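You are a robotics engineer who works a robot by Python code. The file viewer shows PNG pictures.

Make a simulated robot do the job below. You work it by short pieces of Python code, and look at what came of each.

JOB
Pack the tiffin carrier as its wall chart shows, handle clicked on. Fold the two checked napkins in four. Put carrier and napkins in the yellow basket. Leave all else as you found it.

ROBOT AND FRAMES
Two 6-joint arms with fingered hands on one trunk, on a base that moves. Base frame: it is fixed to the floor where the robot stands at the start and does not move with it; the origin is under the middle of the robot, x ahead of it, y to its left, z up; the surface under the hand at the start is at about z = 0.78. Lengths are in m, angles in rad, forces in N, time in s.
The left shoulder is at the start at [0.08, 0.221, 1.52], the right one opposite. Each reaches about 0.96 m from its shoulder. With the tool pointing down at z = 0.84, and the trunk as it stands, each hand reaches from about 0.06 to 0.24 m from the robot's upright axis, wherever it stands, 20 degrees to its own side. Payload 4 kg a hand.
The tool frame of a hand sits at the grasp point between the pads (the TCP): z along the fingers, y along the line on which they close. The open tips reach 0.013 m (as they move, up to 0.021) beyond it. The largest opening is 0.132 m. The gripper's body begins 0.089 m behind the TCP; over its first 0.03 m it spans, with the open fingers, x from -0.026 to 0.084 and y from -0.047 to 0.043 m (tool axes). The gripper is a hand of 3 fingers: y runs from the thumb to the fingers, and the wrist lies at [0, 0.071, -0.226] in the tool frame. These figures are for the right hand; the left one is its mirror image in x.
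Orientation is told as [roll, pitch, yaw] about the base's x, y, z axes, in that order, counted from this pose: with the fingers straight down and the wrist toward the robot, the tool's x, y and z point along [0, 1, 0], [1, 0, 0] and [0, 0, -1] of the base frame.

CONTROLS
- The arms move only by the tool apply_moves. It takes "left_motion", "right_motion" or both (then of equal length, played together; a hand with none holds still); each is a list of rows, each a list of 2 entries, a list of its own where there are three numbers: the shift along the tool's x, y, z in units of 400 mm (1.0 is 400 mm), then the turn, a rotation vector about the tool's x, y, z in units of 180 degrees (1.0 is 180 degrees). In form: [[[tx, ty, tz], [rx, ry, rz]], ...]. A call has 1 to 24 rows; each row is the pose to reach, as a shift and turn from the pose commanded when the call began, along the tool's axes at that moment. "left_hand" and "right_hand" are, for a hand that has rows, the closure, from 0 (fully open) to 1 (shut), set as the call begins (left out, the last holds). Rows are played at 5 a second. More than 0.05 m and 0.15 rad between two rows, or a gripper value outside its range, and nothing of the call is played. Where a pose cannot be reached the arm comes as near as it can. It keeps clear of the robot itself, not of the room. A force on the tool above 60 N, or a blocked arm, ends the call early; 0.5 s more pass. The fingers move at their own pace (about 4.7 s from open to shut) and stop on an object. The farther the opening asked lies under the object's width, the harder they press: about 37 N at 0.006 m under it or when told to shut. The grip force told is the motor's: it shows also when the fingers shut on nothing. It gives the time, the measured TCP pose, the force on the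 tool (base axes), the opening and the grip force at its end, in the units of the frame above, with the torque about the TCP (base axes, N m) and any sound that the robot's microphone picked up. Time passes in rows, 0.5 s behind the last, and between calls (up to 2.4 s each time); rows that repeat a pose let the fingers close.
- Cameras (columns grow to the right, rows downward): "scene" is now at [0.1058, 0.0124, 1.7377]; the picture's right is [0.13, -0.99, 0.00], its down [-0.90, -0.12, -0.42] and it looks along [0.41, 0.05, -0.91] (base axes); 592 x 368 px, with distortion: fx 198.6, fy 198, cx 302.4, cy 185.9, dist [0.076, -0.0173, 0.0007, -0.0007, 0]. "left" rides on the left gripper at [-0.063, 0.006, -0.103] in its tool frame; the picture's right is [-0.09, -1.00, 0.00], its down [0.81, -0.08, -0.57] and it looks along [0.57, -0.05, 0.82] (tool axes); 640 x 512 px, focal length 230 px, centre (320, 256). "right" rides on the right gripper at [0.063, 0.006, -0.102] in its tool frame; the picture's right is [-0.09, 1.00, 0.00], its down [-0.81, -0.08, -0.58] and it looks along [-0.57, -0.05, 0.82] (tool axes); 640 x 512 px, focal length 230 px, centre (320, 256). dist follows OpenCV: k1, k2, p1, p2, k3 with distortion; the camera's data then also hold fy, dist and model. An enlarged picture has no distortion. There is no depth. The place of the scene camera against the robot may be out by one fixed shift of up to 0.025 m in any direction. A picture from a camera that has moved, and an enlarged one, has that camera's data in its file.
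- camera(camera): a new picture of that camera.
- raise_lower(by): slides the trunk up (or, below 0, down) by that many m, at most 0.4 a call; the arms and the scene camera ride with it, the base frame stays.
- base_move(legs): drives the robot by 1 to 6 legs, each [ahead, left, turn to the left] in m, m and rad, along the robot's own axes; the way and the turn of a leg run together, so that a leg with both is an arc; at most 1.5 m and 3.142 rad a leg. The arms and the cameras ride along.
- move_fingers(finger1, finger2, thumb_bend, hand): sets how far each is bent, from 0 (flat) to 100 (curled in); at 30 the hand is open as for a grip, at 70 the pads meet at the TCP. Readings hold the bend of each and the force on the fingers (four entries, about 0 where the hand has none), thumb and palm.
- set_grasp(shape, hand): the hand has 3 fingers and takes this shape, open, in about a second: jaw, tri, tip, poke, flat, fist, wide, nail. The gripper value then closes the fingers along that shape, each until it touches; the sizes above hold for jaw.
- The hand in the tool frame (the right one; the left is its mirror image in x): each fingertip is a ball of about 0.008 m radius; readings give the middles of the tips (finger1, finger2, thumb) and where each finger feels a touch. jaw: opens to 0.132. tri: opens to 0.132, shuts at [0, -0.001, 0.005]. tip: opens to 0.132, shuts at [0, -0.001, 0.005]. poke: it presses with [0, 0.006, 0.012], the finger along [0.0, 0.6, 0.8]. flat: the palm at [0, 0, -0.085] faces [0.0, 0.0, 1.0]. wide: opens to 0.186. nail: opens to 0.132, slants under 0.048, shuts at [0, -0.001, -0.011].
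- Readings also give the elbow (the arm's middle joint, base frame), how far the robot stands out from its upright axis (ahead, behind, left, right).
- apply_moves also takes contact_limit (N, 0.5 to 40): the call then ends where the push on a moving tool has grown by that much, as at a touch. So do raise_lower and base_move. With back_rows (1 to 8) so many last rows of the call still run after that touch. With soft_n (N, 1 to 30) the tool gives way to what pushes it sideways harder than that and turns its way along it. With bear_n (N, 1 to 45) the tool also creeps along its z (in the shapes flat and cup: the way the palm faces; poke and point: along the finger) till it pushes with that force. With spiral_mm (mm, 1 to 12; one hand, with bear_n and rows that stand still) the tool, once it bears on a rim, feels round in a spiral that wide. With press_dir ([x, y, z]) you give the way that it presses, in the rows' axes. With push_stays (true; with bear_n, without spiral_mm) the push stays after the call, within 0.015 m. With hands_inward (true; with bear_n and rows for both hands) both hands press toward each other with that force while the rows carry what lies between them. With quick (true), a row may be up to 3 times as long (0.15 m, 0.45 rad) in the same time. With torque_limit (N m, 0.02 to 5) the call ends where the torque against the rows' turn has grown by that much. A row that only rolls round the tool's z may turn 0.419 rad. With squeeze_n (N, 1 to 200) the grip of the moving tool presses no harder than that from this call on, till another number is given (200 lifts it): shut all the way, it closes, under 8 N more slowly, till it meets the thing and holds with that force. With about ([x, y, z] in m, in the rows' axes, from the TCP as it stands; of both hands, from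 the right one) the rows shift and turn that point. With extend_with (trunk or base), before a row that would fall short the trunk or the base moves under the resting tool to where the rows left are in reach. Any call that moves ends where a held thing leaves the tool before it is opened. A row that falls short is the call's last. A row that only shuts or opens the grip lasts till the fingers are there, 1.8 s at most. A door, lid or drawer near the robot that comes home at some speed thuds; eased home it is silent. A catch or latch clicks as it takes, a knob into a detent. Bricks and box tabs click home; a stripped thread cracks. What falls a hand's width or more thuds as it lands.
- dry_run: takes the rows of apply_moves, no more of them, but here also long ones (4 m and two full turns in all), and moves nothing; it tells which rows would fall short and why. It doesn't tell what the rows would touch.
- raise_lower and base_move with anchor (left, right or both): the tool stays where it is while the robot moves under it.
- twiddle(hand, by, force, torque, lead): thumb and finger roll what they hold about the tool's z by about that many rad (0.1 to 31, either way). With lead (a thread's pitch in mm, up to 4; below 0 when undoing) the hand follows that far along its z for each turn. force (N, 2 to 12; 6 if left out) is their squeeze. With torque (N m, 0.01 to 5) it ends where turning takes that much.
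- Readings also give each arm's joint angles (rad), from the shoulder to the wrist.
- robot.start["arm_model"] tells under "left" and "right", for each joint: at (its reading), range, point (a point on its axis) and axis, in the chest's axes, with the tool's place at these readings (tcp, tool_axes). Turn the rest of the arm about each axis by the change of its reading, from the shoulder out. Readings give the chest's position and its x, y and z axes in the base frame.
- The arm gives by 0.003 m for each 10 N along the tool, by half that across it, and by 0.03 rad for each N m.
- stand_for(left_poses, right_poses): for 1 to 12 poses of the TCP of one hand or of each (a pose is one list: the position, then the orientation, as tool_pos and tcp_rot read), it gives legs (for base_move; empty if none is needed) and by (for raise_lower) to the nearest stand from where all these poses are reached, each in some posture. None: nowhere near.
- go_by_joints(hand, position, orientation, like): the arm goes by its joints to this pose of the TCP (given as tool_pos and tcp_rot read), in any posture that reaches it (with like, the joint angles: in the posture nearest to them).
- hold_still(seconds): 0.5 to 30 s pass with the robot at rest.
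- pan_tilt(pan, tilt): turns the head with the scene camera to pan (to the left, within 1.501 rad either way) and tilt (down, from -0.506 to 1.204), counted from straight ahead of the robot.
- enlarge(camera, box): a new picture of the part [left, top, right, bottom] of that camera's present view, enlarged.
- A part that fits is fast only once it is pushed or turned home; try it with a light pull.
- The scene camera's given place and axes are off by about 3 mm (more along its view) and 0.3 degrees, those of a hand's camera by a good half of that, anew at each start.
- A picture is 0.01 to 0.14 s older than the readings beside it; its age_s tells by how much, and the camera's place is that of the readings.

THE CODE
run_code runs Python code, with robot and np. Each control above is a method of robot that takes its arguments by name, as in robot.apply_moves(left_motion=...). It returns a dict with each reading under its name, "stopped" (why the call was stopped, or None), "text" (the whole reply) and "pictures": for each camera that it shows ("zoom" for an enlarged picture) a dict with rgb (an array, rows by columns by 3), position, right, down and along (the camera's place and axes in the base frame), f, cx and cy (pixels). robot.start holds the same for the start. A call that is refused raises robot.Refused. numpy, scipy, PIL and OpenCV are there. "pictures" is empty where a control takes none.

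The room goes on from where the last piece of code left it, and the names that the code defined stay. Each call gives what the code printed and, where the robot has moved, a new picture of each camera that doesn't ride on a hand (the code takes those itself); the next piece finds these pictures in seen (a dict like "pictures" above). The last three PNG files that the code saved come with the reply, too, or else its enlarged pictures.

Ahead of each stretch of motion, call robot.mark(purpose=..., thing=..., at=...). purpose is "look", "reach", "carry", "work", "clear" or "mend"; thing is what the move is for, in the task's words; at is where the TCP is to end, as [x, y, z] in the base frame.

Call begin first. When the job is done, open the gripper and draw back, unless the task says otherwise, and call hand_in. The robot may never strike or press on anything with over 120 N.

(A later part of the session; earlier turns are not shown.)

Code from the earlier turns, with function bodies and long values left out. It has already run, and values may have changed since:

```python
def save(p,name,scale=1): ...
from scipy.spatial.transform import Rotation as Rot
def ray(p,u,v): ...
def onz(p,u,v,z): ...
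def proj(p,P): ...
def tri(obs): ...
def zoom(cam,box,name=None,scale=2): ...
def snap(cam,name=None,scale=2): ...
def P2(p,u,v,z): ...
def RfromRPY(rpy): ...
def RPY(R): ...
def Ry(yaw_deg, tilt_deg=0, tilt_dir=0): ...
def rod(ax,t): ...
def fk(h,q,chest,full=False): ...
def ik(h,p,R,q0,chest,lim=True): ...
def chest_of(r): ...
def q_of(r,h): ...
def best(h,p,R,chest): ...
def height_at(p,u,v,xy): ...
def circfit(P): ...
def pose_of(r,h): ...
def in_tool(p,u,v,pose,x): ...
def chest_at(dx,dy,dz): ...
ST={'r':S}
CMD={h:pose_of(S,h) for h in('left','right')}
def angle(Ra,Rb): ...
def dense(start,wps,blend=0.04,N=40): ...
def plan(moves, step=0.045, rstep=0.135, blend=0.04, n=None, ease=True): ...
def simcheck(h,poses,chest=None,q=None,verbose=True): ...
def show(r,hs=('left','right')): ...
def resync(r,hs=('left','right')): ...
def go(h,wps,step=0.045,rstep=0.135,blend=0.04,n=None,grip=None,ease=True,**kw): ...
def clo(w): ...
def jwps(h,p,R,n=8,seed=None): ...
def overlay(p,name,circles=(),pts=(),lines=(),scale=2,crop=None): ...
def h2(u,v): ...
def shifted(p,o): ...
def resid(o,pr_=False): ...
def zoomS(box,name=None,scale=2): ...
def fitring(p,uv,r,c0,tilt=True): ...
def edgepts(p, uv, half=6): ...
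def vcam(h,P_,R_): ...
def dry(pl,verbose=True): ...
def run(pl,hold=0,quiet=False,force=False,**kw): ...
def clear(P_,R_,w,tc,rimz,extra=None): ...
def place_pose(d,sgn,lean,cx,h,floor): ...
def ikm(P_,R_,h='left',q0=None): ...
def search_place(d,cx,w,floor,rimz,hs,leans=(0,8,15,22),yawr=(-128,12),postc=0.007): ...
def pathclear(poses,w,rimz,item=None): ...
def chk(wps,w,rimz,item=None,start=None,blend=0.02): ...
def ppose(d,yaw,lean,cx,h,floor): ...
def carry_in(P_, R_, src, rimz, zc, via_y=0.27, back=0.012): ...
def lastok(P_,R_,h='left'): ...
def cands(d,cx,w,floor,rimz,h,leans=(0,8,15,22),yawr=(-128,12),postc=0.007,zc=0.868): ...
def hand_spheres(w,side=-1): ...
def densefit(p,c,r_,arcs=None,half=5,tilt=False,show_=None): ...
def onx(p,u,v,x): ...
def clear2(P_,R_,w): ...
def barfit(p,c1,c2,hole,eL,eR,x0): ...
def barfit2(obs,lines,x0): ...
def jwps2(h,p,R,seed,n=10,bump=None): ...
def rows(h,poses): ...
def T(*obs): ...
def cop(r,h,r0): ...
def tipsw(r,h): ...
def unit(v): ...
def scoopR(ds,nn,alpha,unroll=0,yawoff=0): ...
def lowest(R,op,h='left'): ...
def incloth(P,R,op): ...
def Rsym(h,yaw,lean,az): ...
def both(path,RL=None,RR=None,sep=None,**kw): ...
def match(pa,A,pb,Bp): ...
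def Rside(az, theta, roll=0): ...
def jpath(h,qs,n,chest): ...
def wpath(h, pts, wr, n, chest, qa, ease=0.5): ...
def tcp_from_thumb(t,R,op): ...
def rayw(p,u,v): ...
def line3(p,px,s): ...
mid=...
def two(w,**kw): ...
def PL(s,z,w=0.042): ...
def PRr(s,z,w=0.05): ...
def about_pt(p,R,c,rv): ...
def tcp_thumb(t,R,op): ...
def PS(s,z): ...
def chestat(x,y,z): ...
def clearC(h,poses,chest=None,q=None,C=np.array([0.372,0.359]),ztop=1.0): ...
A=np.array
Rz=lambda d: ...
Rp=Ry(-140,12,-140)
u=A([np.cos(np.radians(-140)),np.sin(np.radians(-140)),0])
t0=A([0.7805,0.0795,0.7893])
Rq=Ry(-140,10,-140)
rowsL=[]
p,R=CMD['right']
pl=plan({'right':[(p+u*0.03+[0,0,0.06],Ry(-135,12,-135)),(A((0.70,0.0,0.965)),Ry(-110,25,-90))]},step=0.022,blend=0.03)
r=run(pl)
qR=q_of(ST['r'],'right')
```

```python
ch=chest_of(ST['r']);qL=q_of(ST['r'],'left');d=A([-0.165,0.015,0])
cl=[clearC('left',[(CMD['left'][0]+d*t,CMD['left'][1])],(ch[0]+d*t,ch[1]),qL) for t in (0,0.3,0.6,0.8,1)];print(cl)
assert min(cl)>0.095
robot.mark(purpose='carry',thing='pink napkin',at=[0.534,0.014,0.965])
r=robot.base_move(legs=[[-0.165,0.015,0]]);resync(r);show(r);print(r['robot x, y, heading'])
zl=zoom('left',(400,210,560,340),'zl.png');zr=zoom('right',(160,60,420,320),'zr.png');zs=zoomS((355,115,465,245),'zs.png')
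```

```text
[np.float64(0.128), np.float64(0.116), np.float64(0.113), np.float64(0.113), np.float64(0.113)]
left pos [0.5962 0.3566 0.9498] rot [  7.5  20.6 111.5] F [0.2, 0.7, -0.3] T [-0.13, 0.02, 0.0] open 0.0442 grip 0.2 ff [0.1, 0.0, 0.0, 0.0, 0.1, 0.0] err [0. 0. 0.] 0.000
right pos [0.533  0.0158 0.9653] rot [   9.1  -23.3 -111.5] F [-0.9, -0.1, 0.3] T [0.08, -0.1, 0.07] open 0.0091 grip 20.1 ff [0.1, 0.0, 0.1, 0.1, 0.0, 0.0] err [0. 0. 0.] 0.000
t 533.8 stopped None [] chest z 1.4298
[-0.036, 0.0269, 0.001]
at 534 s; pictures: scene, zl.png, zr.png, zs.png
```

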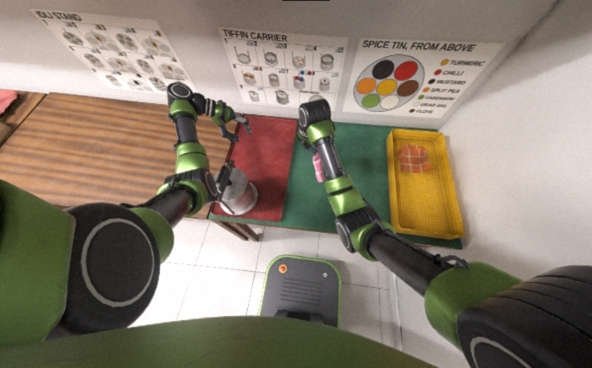

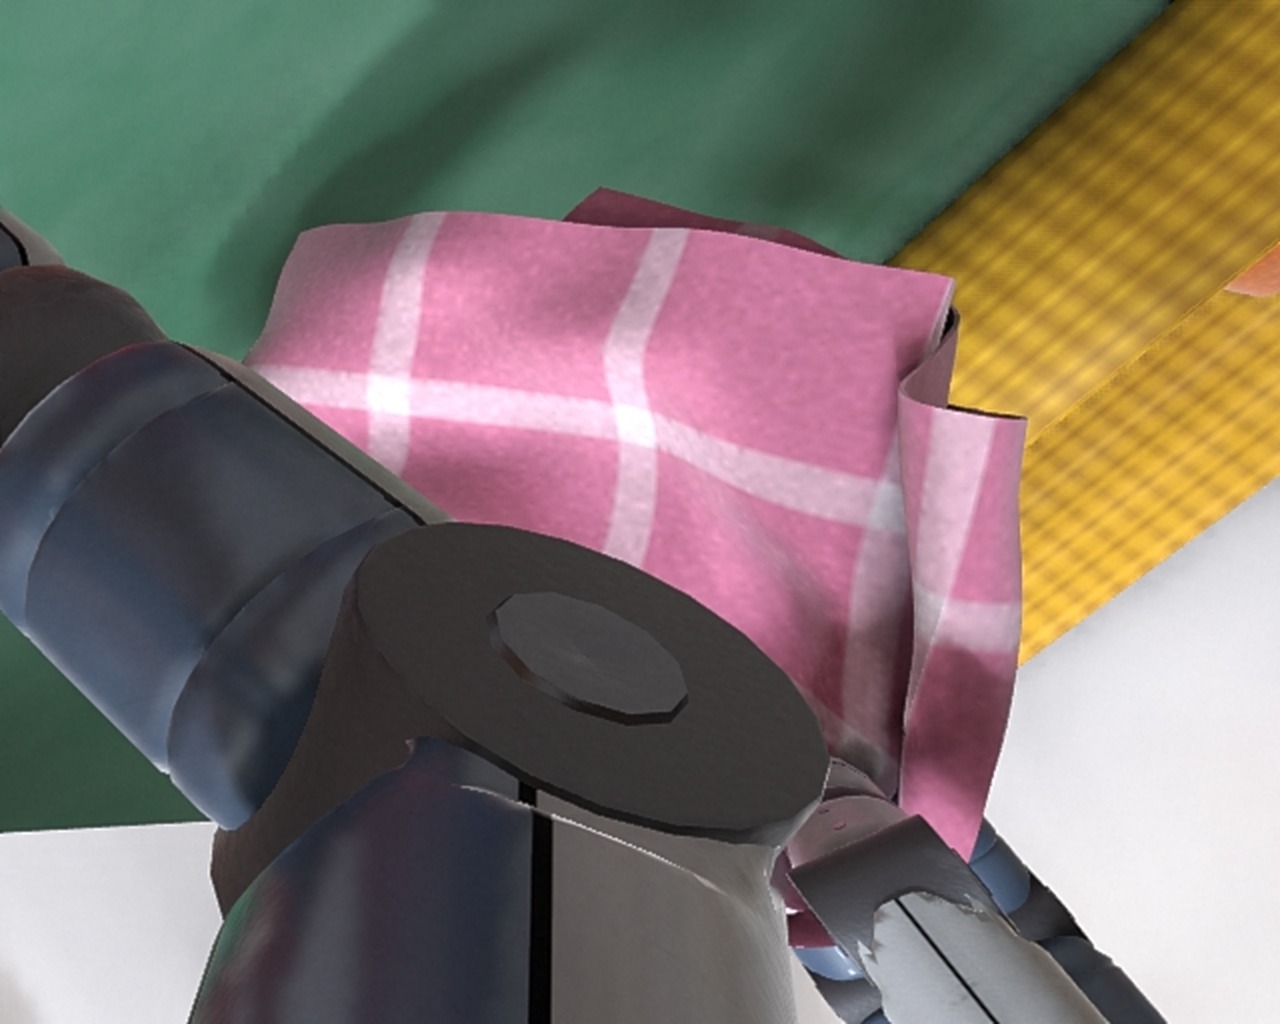

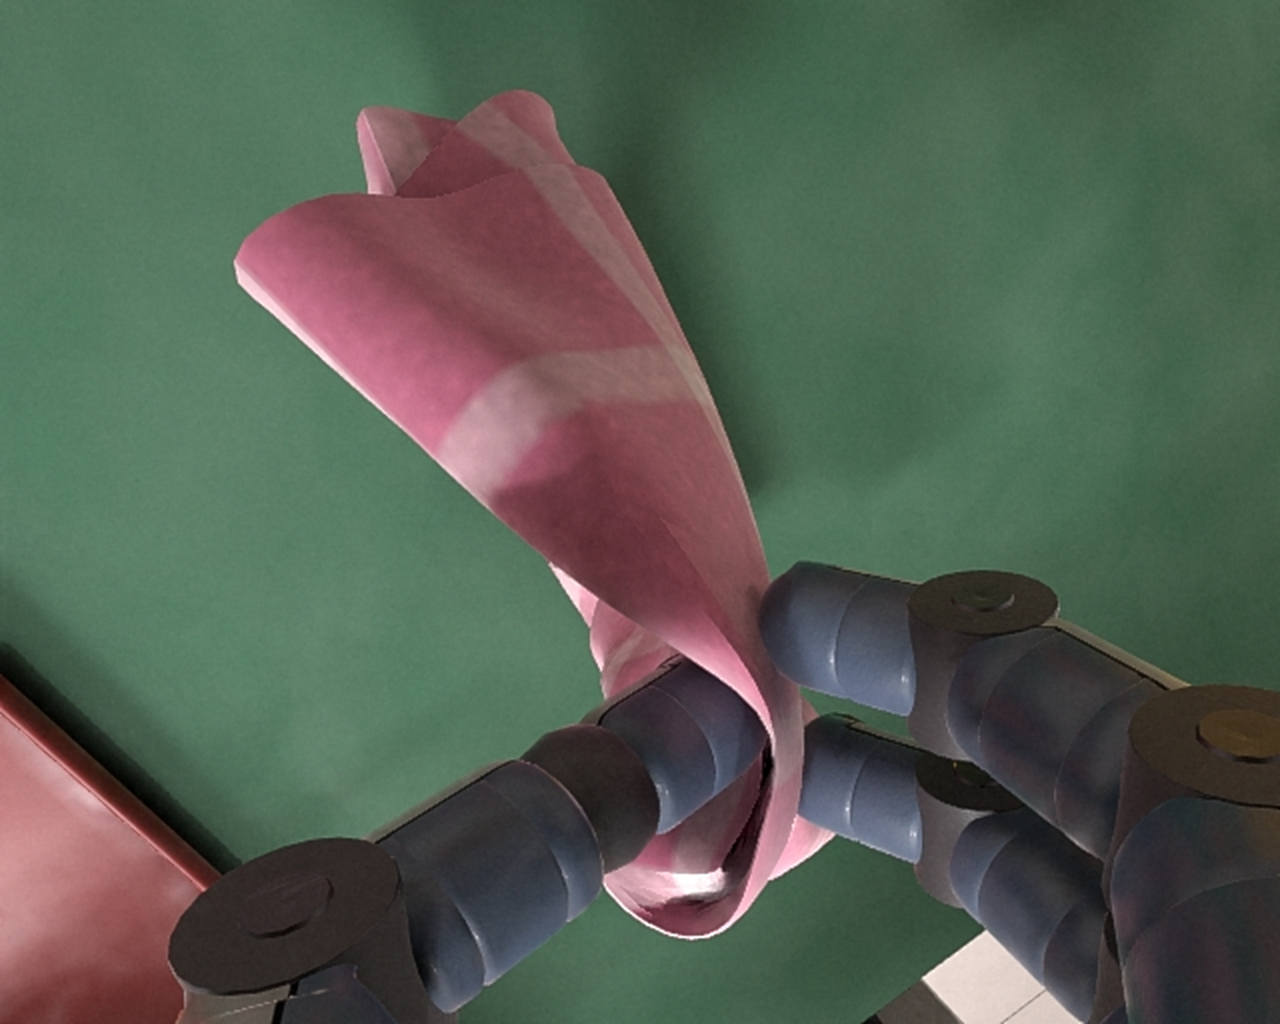

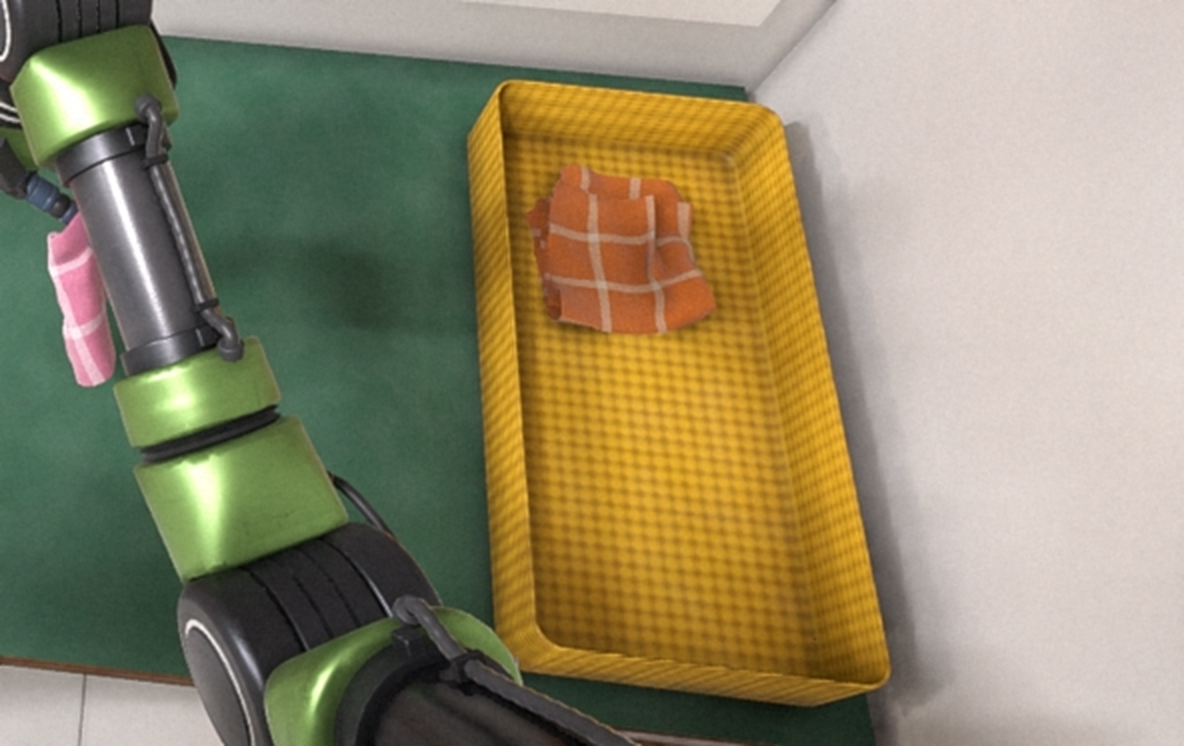

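```python
Rl=Ry(-50,72,-50)
pl=plan({'right':[((0.55,-0.22,1.005),Ry(-70,52,-62)),((0.562,-0.43,1.0),Ry(-50,70,-50)),((0.565,-0.452,0.945),Rl)]},step=0.035,blend=0.05)
q,e,m=simcheck('right',pl['right']);qq,e,m=simcheck('right',[(A((0.57,-0.46,0.90)),Rl),(A((0.54,-0.43,0.835)),Ry(-50,55,-50))],q=q)
print(fk('right',qq,chest_of(ST['r']),True)[2].round(3))
robot.mark(purpose='carry',thing='pink napkin',at=[0.54,-0.43,0.835])
r=run(pl)
zs=zoomS((380,130,460,200),'zs.png');pR=snap('right','r.png');zl=zoom('left',(480,230,600,340),'zl.png')
```

```text
right rows 16 err 0.0000 margin 0.10 jump 0.16 q [ 0.27  0.08  1.67 -0.32 -1.29  0.62] worst [ 0.55 -0.2   1.  ] [-0.23  0.25  1.81 -0.16 -1.9   1.4 ]
right rows 2 err 0.0000 margin 0.66 jump 0.19 q [ 0.3   0.11  1.46 -0.14 -1.35  0.59] worst [ 0.54 -0.43  0.84] [ 0.3   0.11  1.46 -0.14 -1.35  0.59]
[[ 0.046 -0.195  1.533]
 [ 0.046 -0.195  1.43 ]
 [ 0.121 -0.218  1.061]
 [ 0.225 -0.251  1.023]
 [ 0.447 -0.319  1.022]
 [ 0.459 -0.333  0.955]]
right pos [ 0.5641 -0.4516  0.9447] rot [  0. -72. -50.] F [-0.9, -1.8, 1.0] T [0.31, 0.2, 0.34] open 0.0091 grip 20.1 ff [0.0, 0.0, 0.1, 0.0, 0.0, 0.0] err [-0.0009  0.0004 -0.0003] 0.000
t 538.5 stopped None ["right joints allow a turn about the tool's z of: [1.745, -3.84]"] chest z 1.4298
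at 539 s; pictures: scene, zs.png, r.png, zl.png
```

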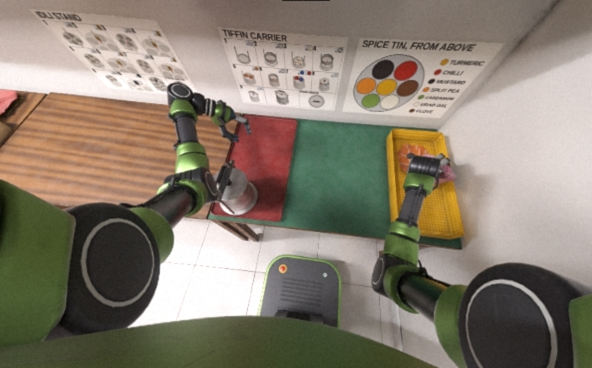

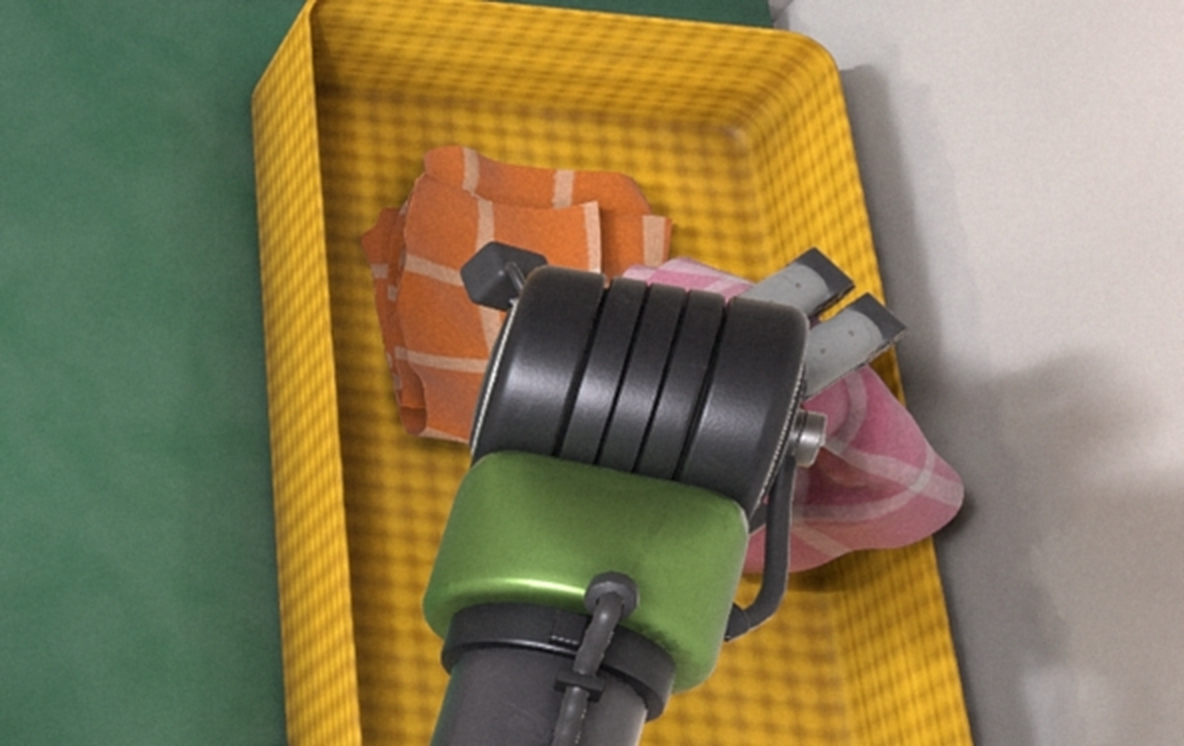

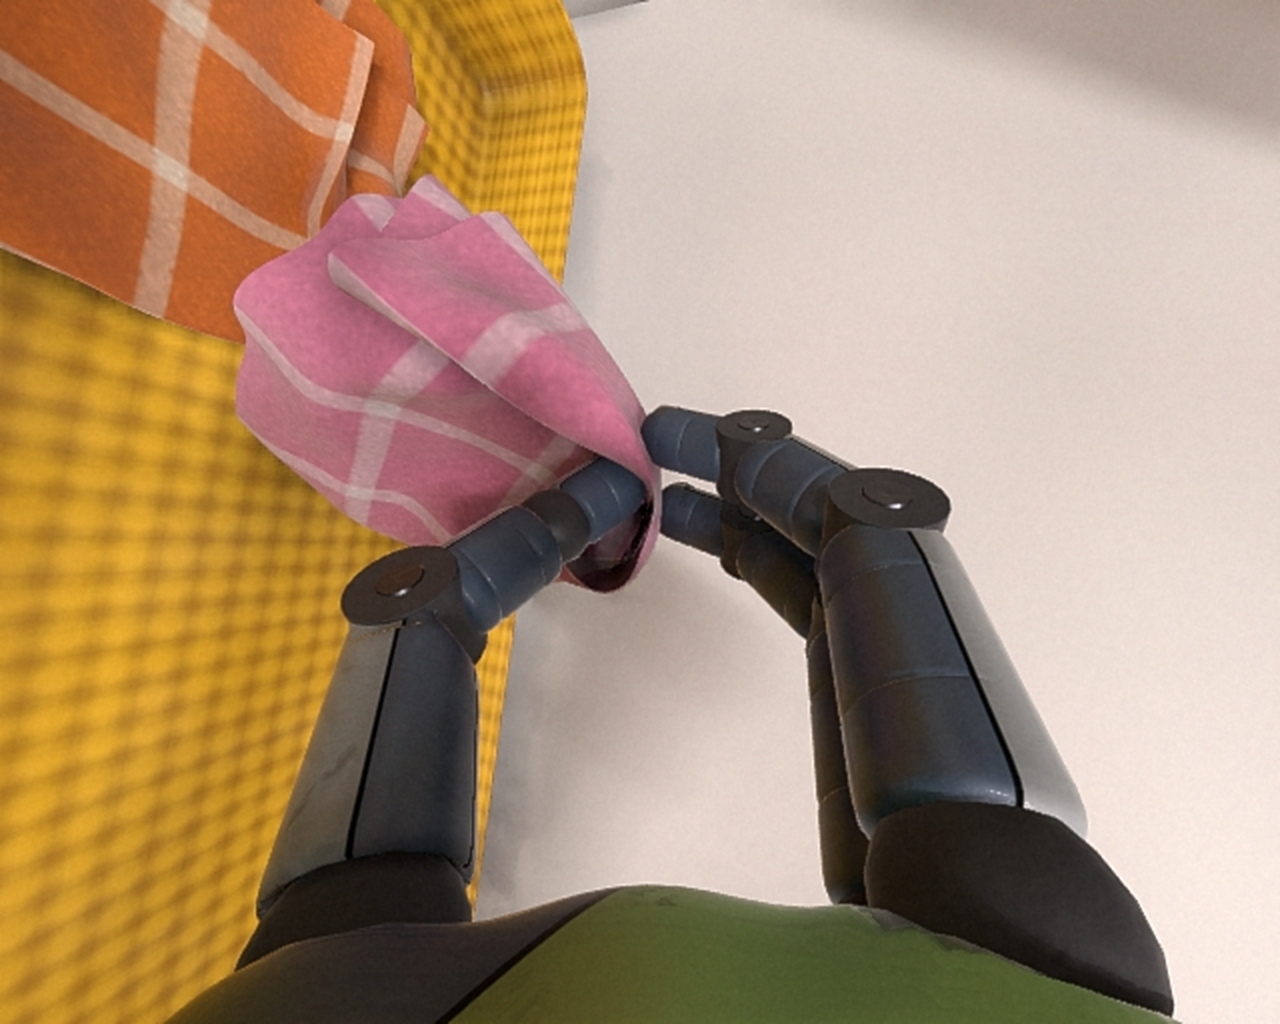

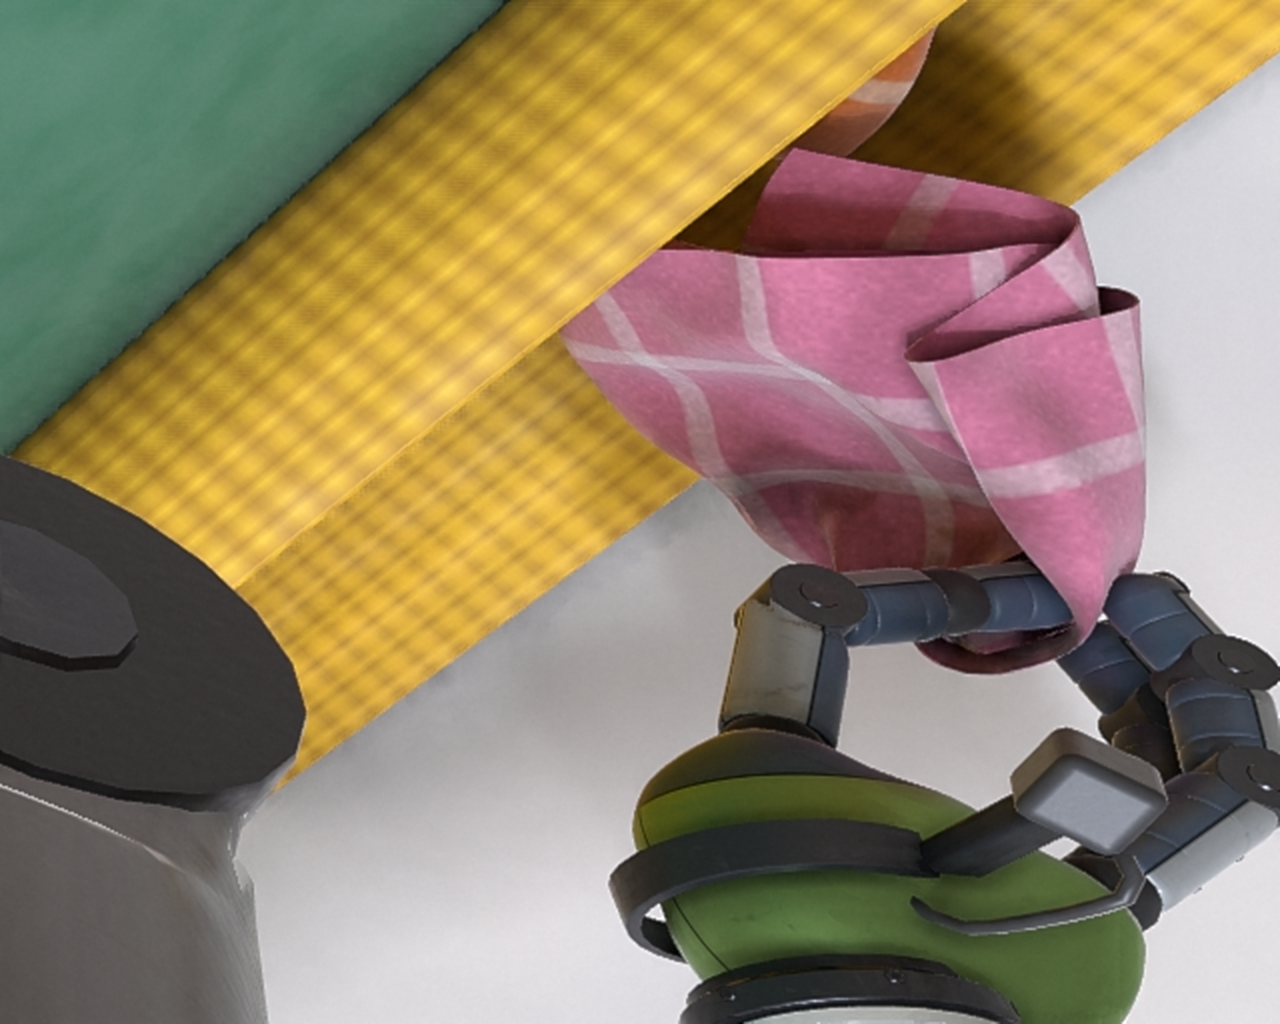

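```python
zr=zoom('right',(100,70,360,310),'zr.png')
pT,RT=pose_of(ST['r'],'right');print(pT)
for nm,a,b in [('top crease corner',(907,355),(330,258)),('bot crease corner',(1040,245),(428,178)),('bot cross',(765,362),(378,405)),('bot cross2',(640,357),(356,490)),('bot edge stripe',(747,255),(243,315)),('top stripe',(1140,440),(572,318))]:
    print(nm,T((zl,*a),(pR,*b)))
zs2=zoomS((415,145,465,190),'zs2.png')
```

```text
[ 0.5641 -0.4516  0.9447]
top crease corner (array([ 0.6012, -0.408 ,  0.8826]), [0.0007, 0.0007])
bot crease corner (array([ 0.6395, -0.433 ,  0.877 ]), [0.0025, 0.0025])
bot cross (array([ 0.5789, -0.4477,  0.8567]), [0.0022, 0.0022])
bot cross2 (array([ 0.5555, -0.4688,  0.8303]), [0.0013, 0.0013])
bot edge stripe (array([ 0.5976, -0.4205,  0.8374]), [0.0013, 0.0013])
top stripe (array([ 0.6106, -0.4525,  0.919 ]), [0.0008, 0.0008])
at 539 s; pictures: zr.png, zs2.png
```

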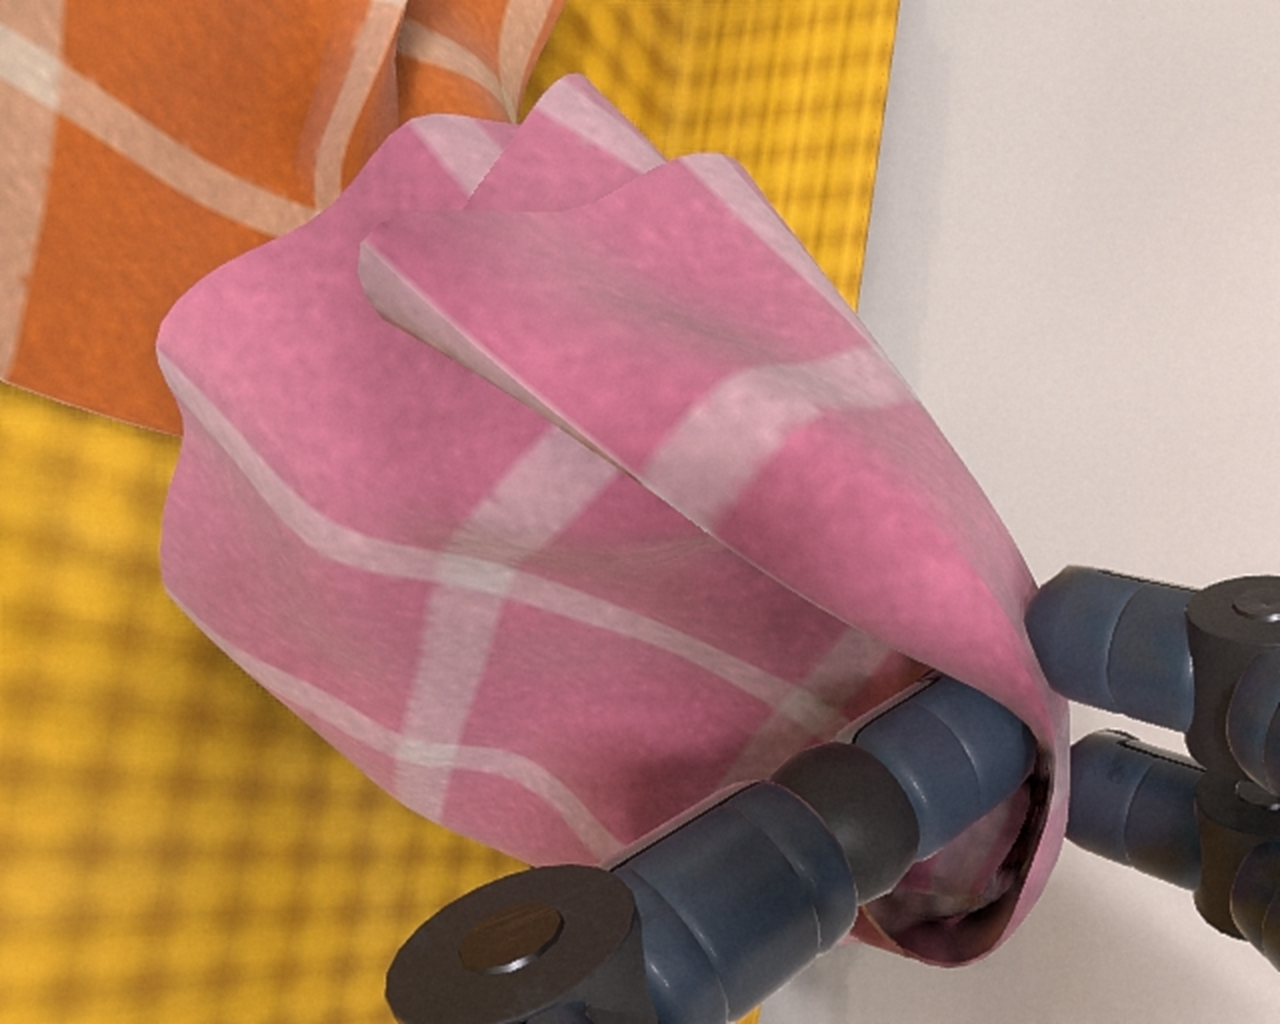

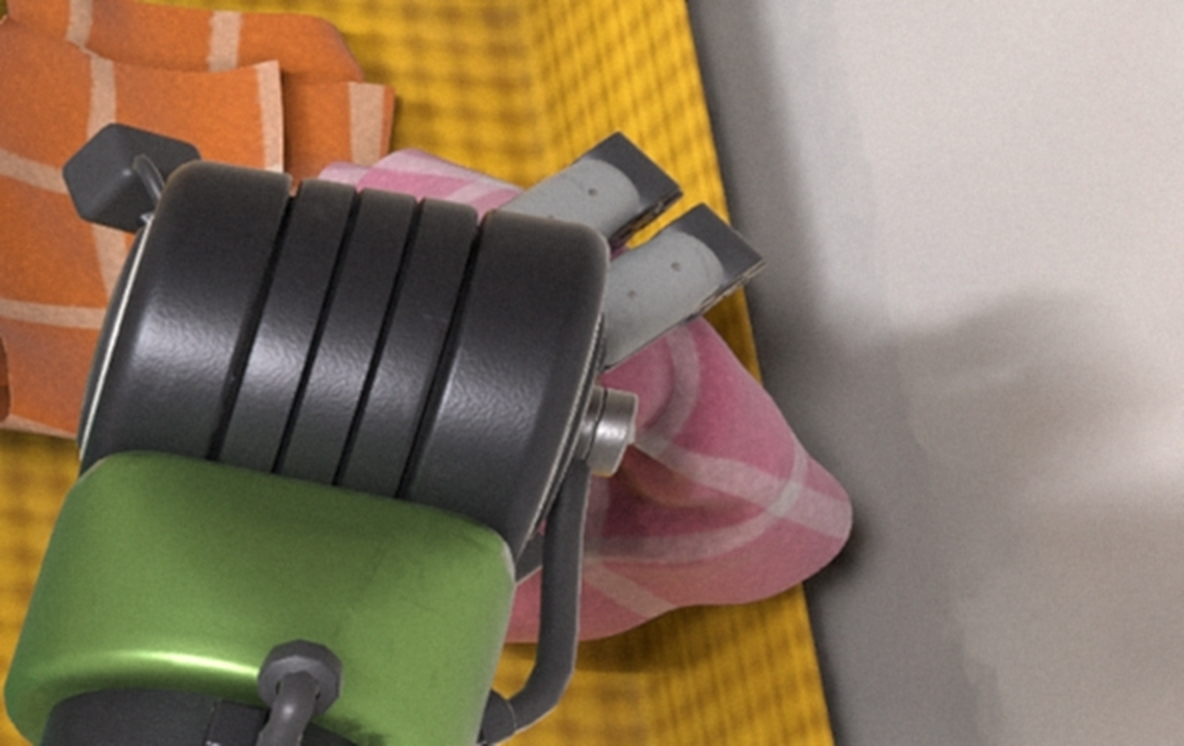

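```python
def Ru(d,lean): return Ry(-180+d,lean,d)
pl=plan({'right':[((0.585,-0.40,0.985),Ry(-90,35,-30)),((0.605,-0.42,0.985),Ry(-160,35,-15)),((0.615,-0.448,0.95),Ru(-18,58))]},step=0.03,rstep=0.135,blend=0.04)
q,e,m=simcheck('right',pl['right'])
ch=chest_of(ST['r']);qq=q_of(ST['r'],'right');ymin=0
for pp,RR in pl['right']:
    qq,_,_=ik('right',pp,RR,qq,ch);ymin=min(ymin,fk('right',qq,ch,True)[2][:,1].min(),(pp+RR@[0.084,0,-0.1])[1]+0.05)
print('ymin',ymin)
qq,e,m=simcheck('right',[(A((0.57,-0.44,0.87)),Ru(-25,55)),(A((0.535,-0.425,0.82)),Ru(-30,44))],q=q)
print(fk('right',qq,ch,True)[2].round(3))
assert ymin>-0.5
r=run(pl)
zs=zoomS((380,130,460,200),'zs.png');pR=snap('right','r.png');zl=zoom('left',(490,210,620,330),'zl.png')
```

```text
right rows 24 err 0.0001 margin 0.30 jump 0.57 q [ 0.47  0.05  1.49  2.38 -0.23  0.77] worst [ 0.58 -0.41  0.98] [ 0.46  0.29  1.7   0.55 -1.71  1.06]
ymin -0.4519678211599914
right rows 2 err 0.3517 margin 0.00 jump 0.94 q [ 0.32 -0.07  1.42  2.86 -0.17 -0.94] worst [ 0.57 -0.44  0.87] [ 0.43 -0.02  1.38  2.86 -0.31  0.  ]
[[ 0.044 -0.197  1.533]
 [ 0.044 -0.197  1.43 ]
 [ 0.054 -0.199  1.053]
 [ 0.147 -0.23   0.992]
 [ 0.363 -0.301  0.94 ]
 [ 0.43  -0.32   0.936]]
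right pos [ 0.6138 -0.4476  0.9498] rot [  0.2  58.  162.2] F [0.5, -2.2, 0.8] T [0.13, 0.31, 0.34] open 0.0086 grip 19.5 ff [0.0, 0.0, 0.0, 0.0, 0.1, 0.1] err [-0.0012  0.0004 -0.0002] 0.002
t 545.2 stopped None ["right joints allow a turn about the tool's z of: [0.0, -5.76]"] chest z 1.4298
at 546 s; pictures: scene, zs.png, r.png, zl.png
```

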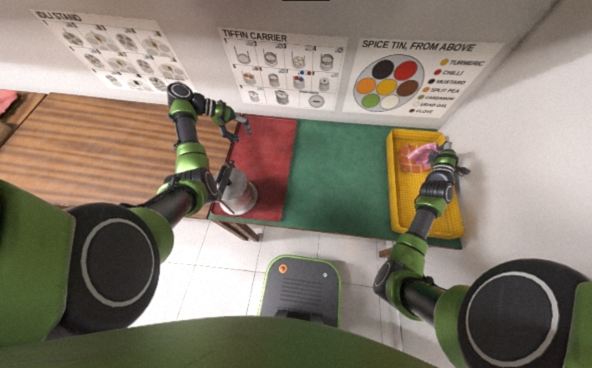

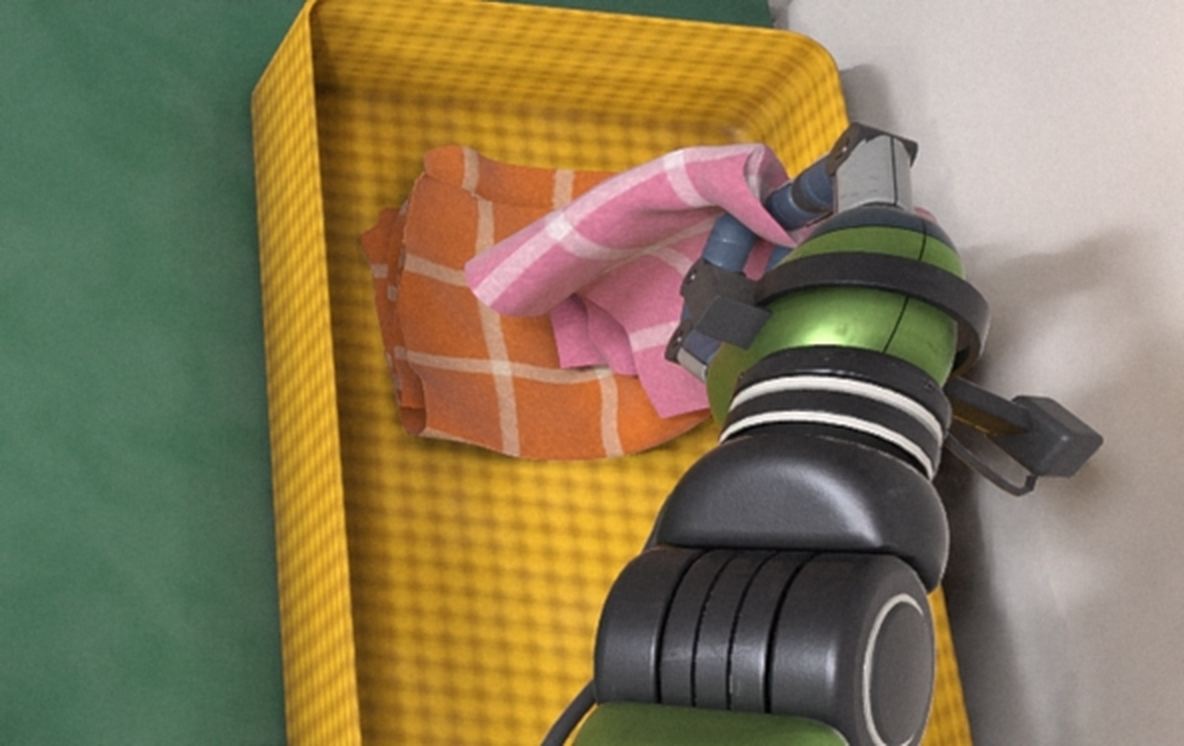

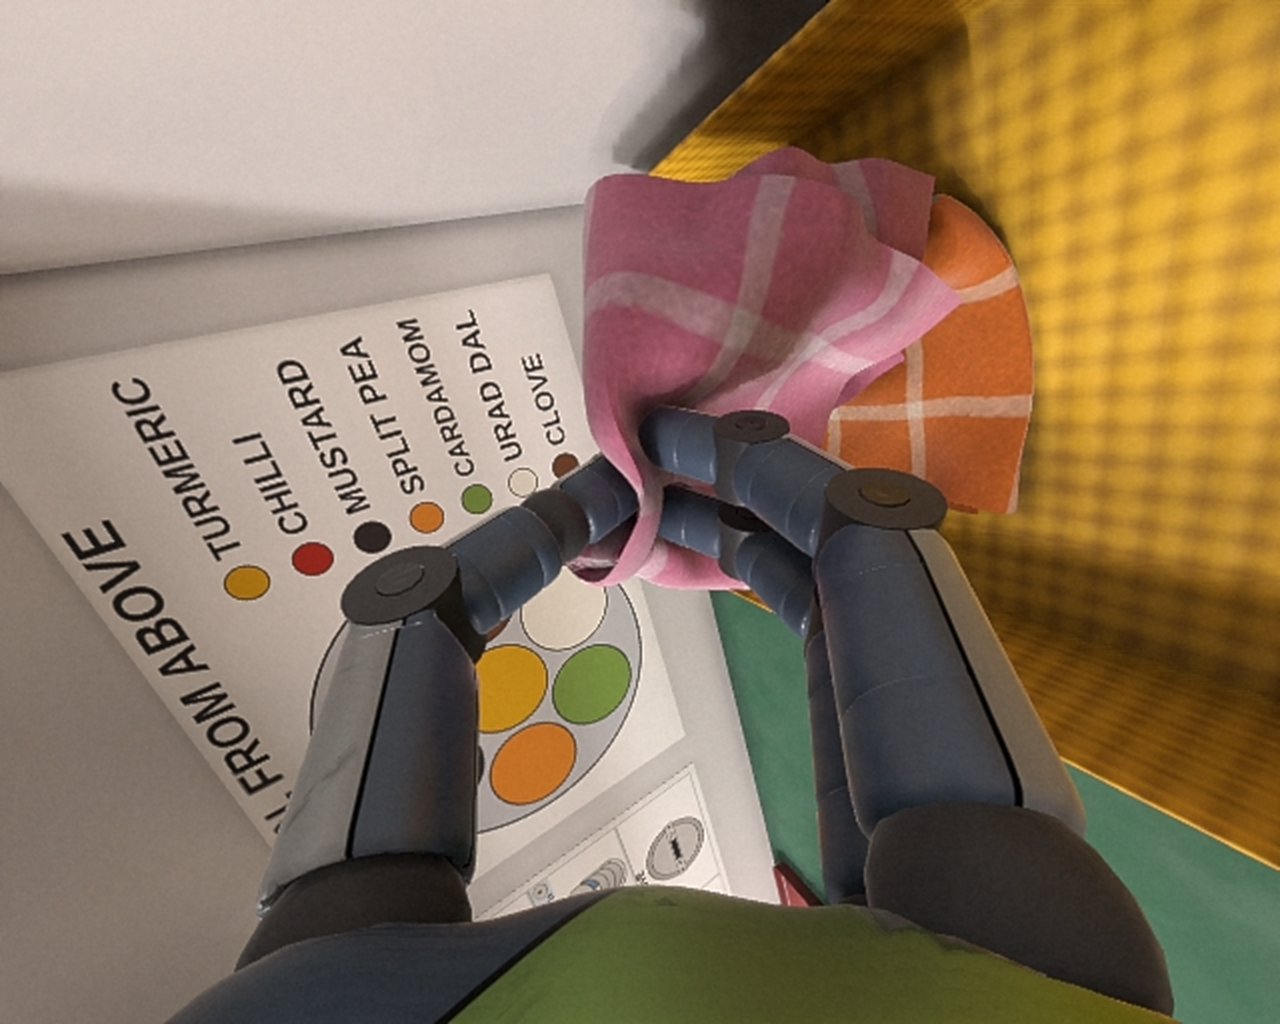

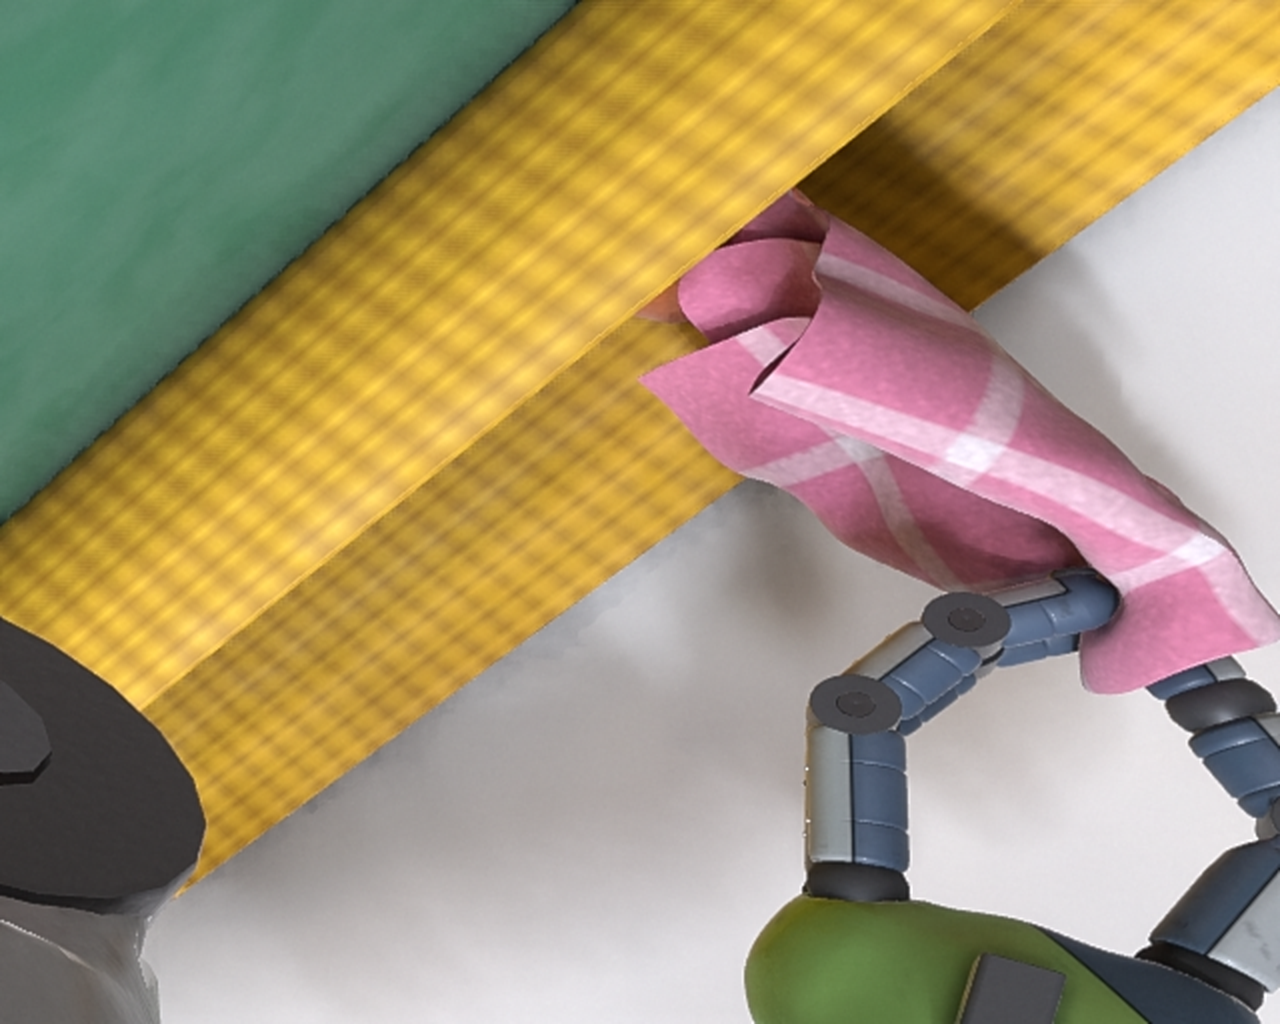

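```python
pT,RT=pose_of(ST['r'],'right');print(pT)
print('lowest layer corner',T((zs,660,418),(zl,640,378),(pR,962,298)))
print('c2',T((zs,635,375),(pR,903,355)),T((zs,635,375),(zl,680,300)))
print('c3',T((zs,563,367),(pR,903,355)),T((zs,563,367),(pR,935,177)),T((zs,563,367),(zl,793,190)))
print('spine end',T((zs,490,308),(zl,752,395)),T((zs,465,268),(zl,815,270)))
zr=zoom('right',(270,60,520,310),'zr.png');zs2=zoomS((400,138,450,178),'zs2.png')
```

```text
[ 0.6138 -0.4476  0.9498]
lowest layer corner (array([ 0.6046, -0.47  ,  0.8248]), [0.0006, 0.0024, 0.0025])
c2 (array([ 0.6163, -0.455 ,  0.8366]), [0.0008, 0.0008]) (array([ 0.6315, -0.4679,  0.8158]), [0.0001, 0.0001])
c3 (array([ 0.6446, -0.4485,  0.7942]), [0.0012, 0.0012]) (array([ 0.7284, -0.5321,  0.6462]), [0.0153, 0.0153]) (array([ 0.6592, -0.451 ,  0.8048]), [0.017, 0.017])
spine end (array([ 0.6225, -0.3802,  0.8671]), [0.0003, 0.0003]) (array([ 0.6551, -0.3804,  0.8512]), [0.0019, 0.0019])
at 546 s; pictures: zr.png, zs2.png
```

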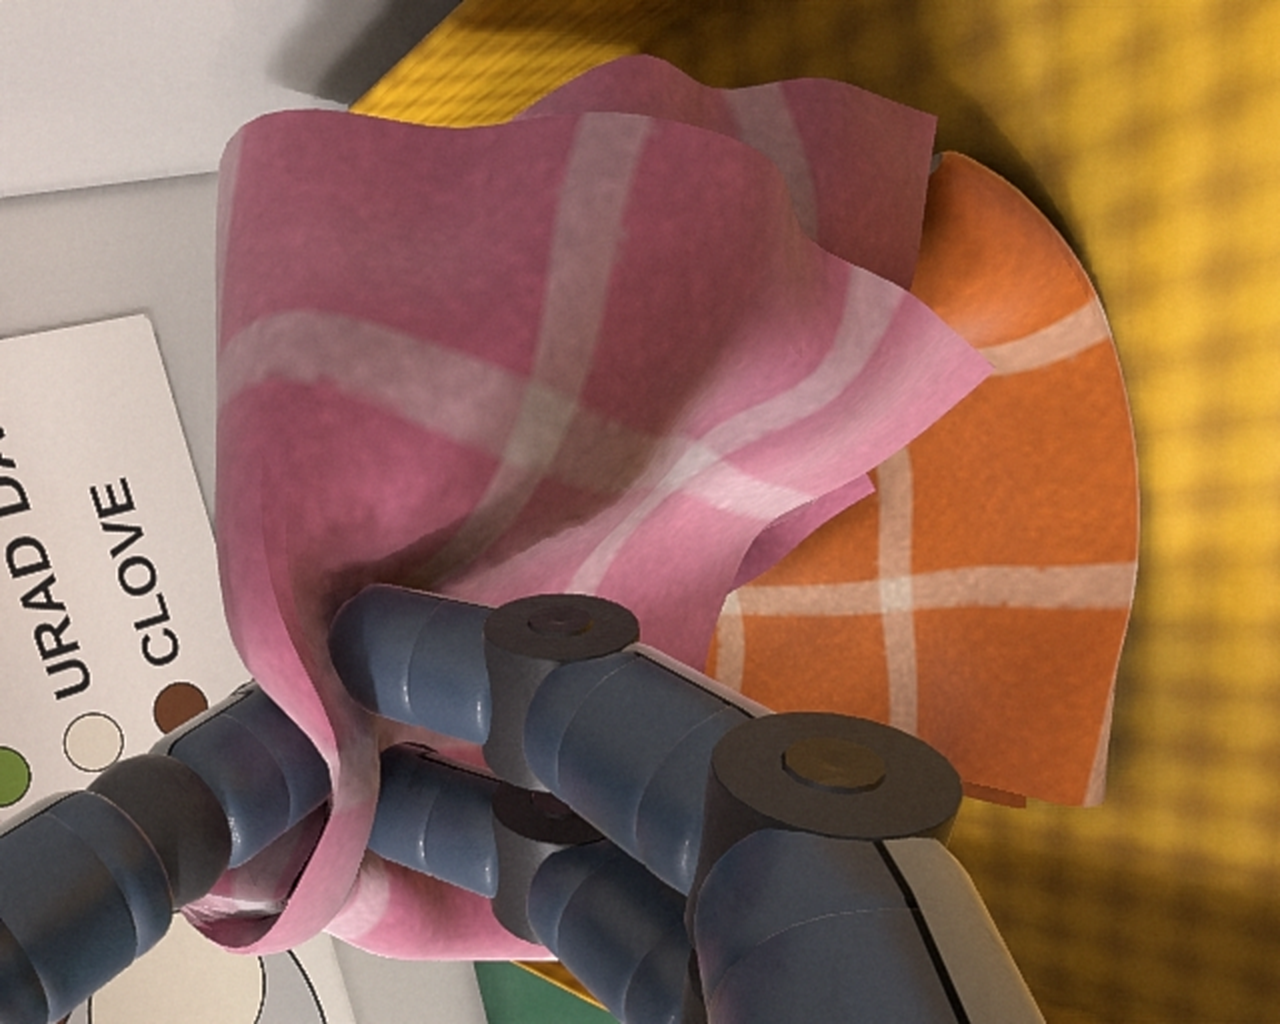

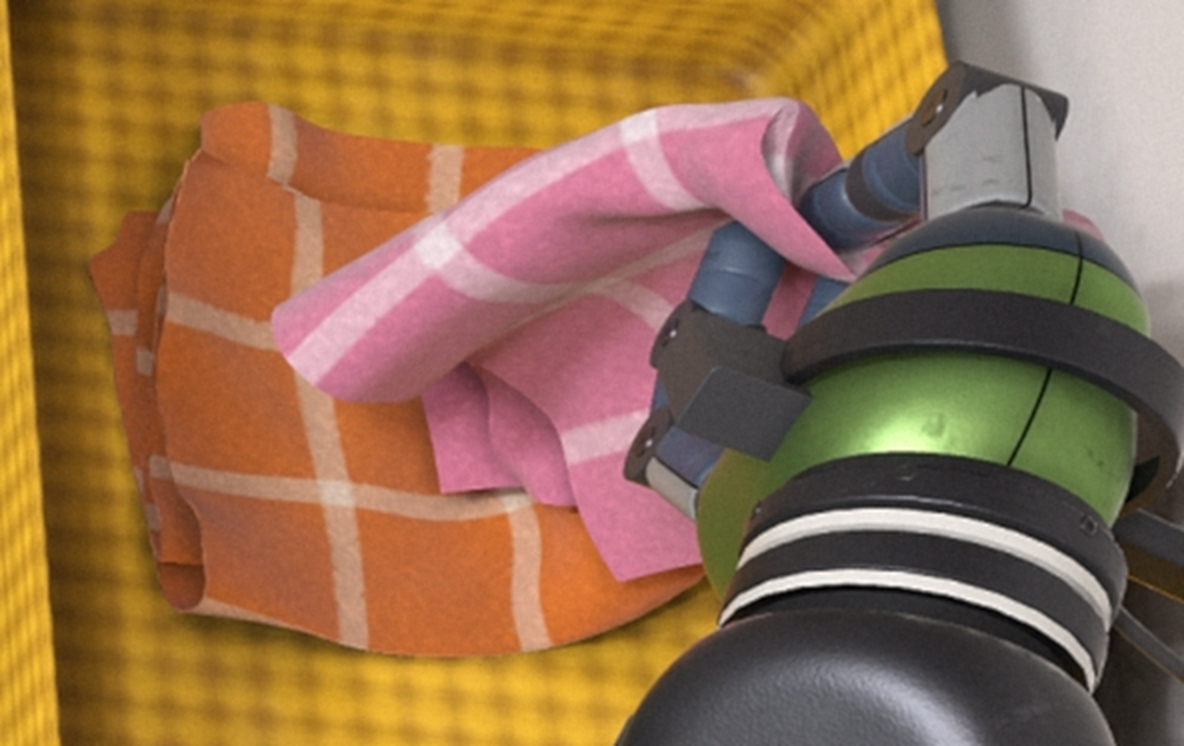

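```python
ch=chest_of(ST['r']);q0=q_of(ST['r'],'right');print(q0.round(2))
def desc(R):
    z=R[:,2];az=np.degrees(np.arctan2(z[1],z[0]));lean=np.degrees(np.arccos(-z[2]));roll=np.degrees(Rot.from_matrix(Ru(az,lean).T@R).as_rotvec()[2])
    return round(az),round(lean),round(roll)
for pp,d,l in [((0.665,-0.455,0.93),-15,60),((0.63,-0.445,0.91),-20,60),((0.57,-0.425,0.87),-30,55),((0.522,-0.412,0.822),-33,45),((0.522,-0.412,0.822),-20,45),((0.522,-0.412,0.822),-40,48)]:
    for seed in ([0.4,0,1.4,2.0,0.3,1.3],[0.4,0,1.4,1.6,-0.3,1.6]):
        q,e,m=ik('right',A(pp),Ru(d,l),A(seed),ch);print(pp,d,l,'%.3f %.2f'%(e,m),q.round(2),fk('right',q,ch,True)[2][4].round(3))
```

```text
[ 0.48  0.04  1.51  2.35 -0.24  0.8 ]
(0.665, -0.455, 0.93) -15 60 0.000 0.28 [ 0.46  0.2   1.22  2.58 -0.38  0.56] [ 0.442 -0.395  0.982]
(0.665, -0.455, 0.93) -15 60 0.000 0.28 [ 0.46  0.2   1.22  2.58 -0.38  0.56] [ 0.442 -0.395  0.982]
(0.63, -0.445, 0.91) -20 60 0.114 0.00 [ 0.43  0.1   1.31 -0.22  0.35  3.  ] [ 0.413 -0.364  0.967]
(0.63, -0.445, 0.91) -20 60 0.014 0.00 [ 0.43  0.1   1.29  2.86 -0.37  0.23] [ 0.413 -0.366  0.962]
(0.57, -0.425, 0.87) -30 55 0.000 0.40 [ 0.34 -0.03  1.38  0.55  0.36  2.6 ] [ 0.375 -0.312  0.941]
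(0.57, -0.425, 0.87) -30 55 0.280 0.00 [ 0.28 -0.03  1.36  2.86 -0.41 -0.62] [ 0.379 -0.292  0.935]
(0.522, -0.412, 0.822) -33 45 0.000 0.83 [ 0.32 -0.11  1.43  1.01  0.3   2.17] [ 0.346 -0.298  0.931]
(0.522, -0.412, 0.822) -33 45 0.000 0.83 [ 0.32 -0.11  1.43  1.01  0.3   2.17] [ 0.346 -0.298  0.931]
(0.522, -0.412, 0.822) -20 45 0.000 0.39 [ 0.47 -0.12  1.44  2.48 -0.2   0.64] [ 0.325 -0.34   0.932]
(0.522, -0.412, 0.822) -20 45 0.000 0.39 [ 0.47 -0.12  1.44  2.47 -0.2   0.64] [ 0.325 -0.34   0.932]
(0.522, -0.412, 0.822) -40 48 0.000 0.90 [ 0.24 -0.09  1.37  1.11  0.51  2.11] [ 0.357 -0.274  0.92 ]
(0.522, -0.412, 0.822) -40 48 0.000 0.89 [ 0.24 -0.09  1.37  1.11  0.51  2.11] [ 0.357 -0.274  0.92 ]
at 546 s; pictures: none, as the robot has not moved
```

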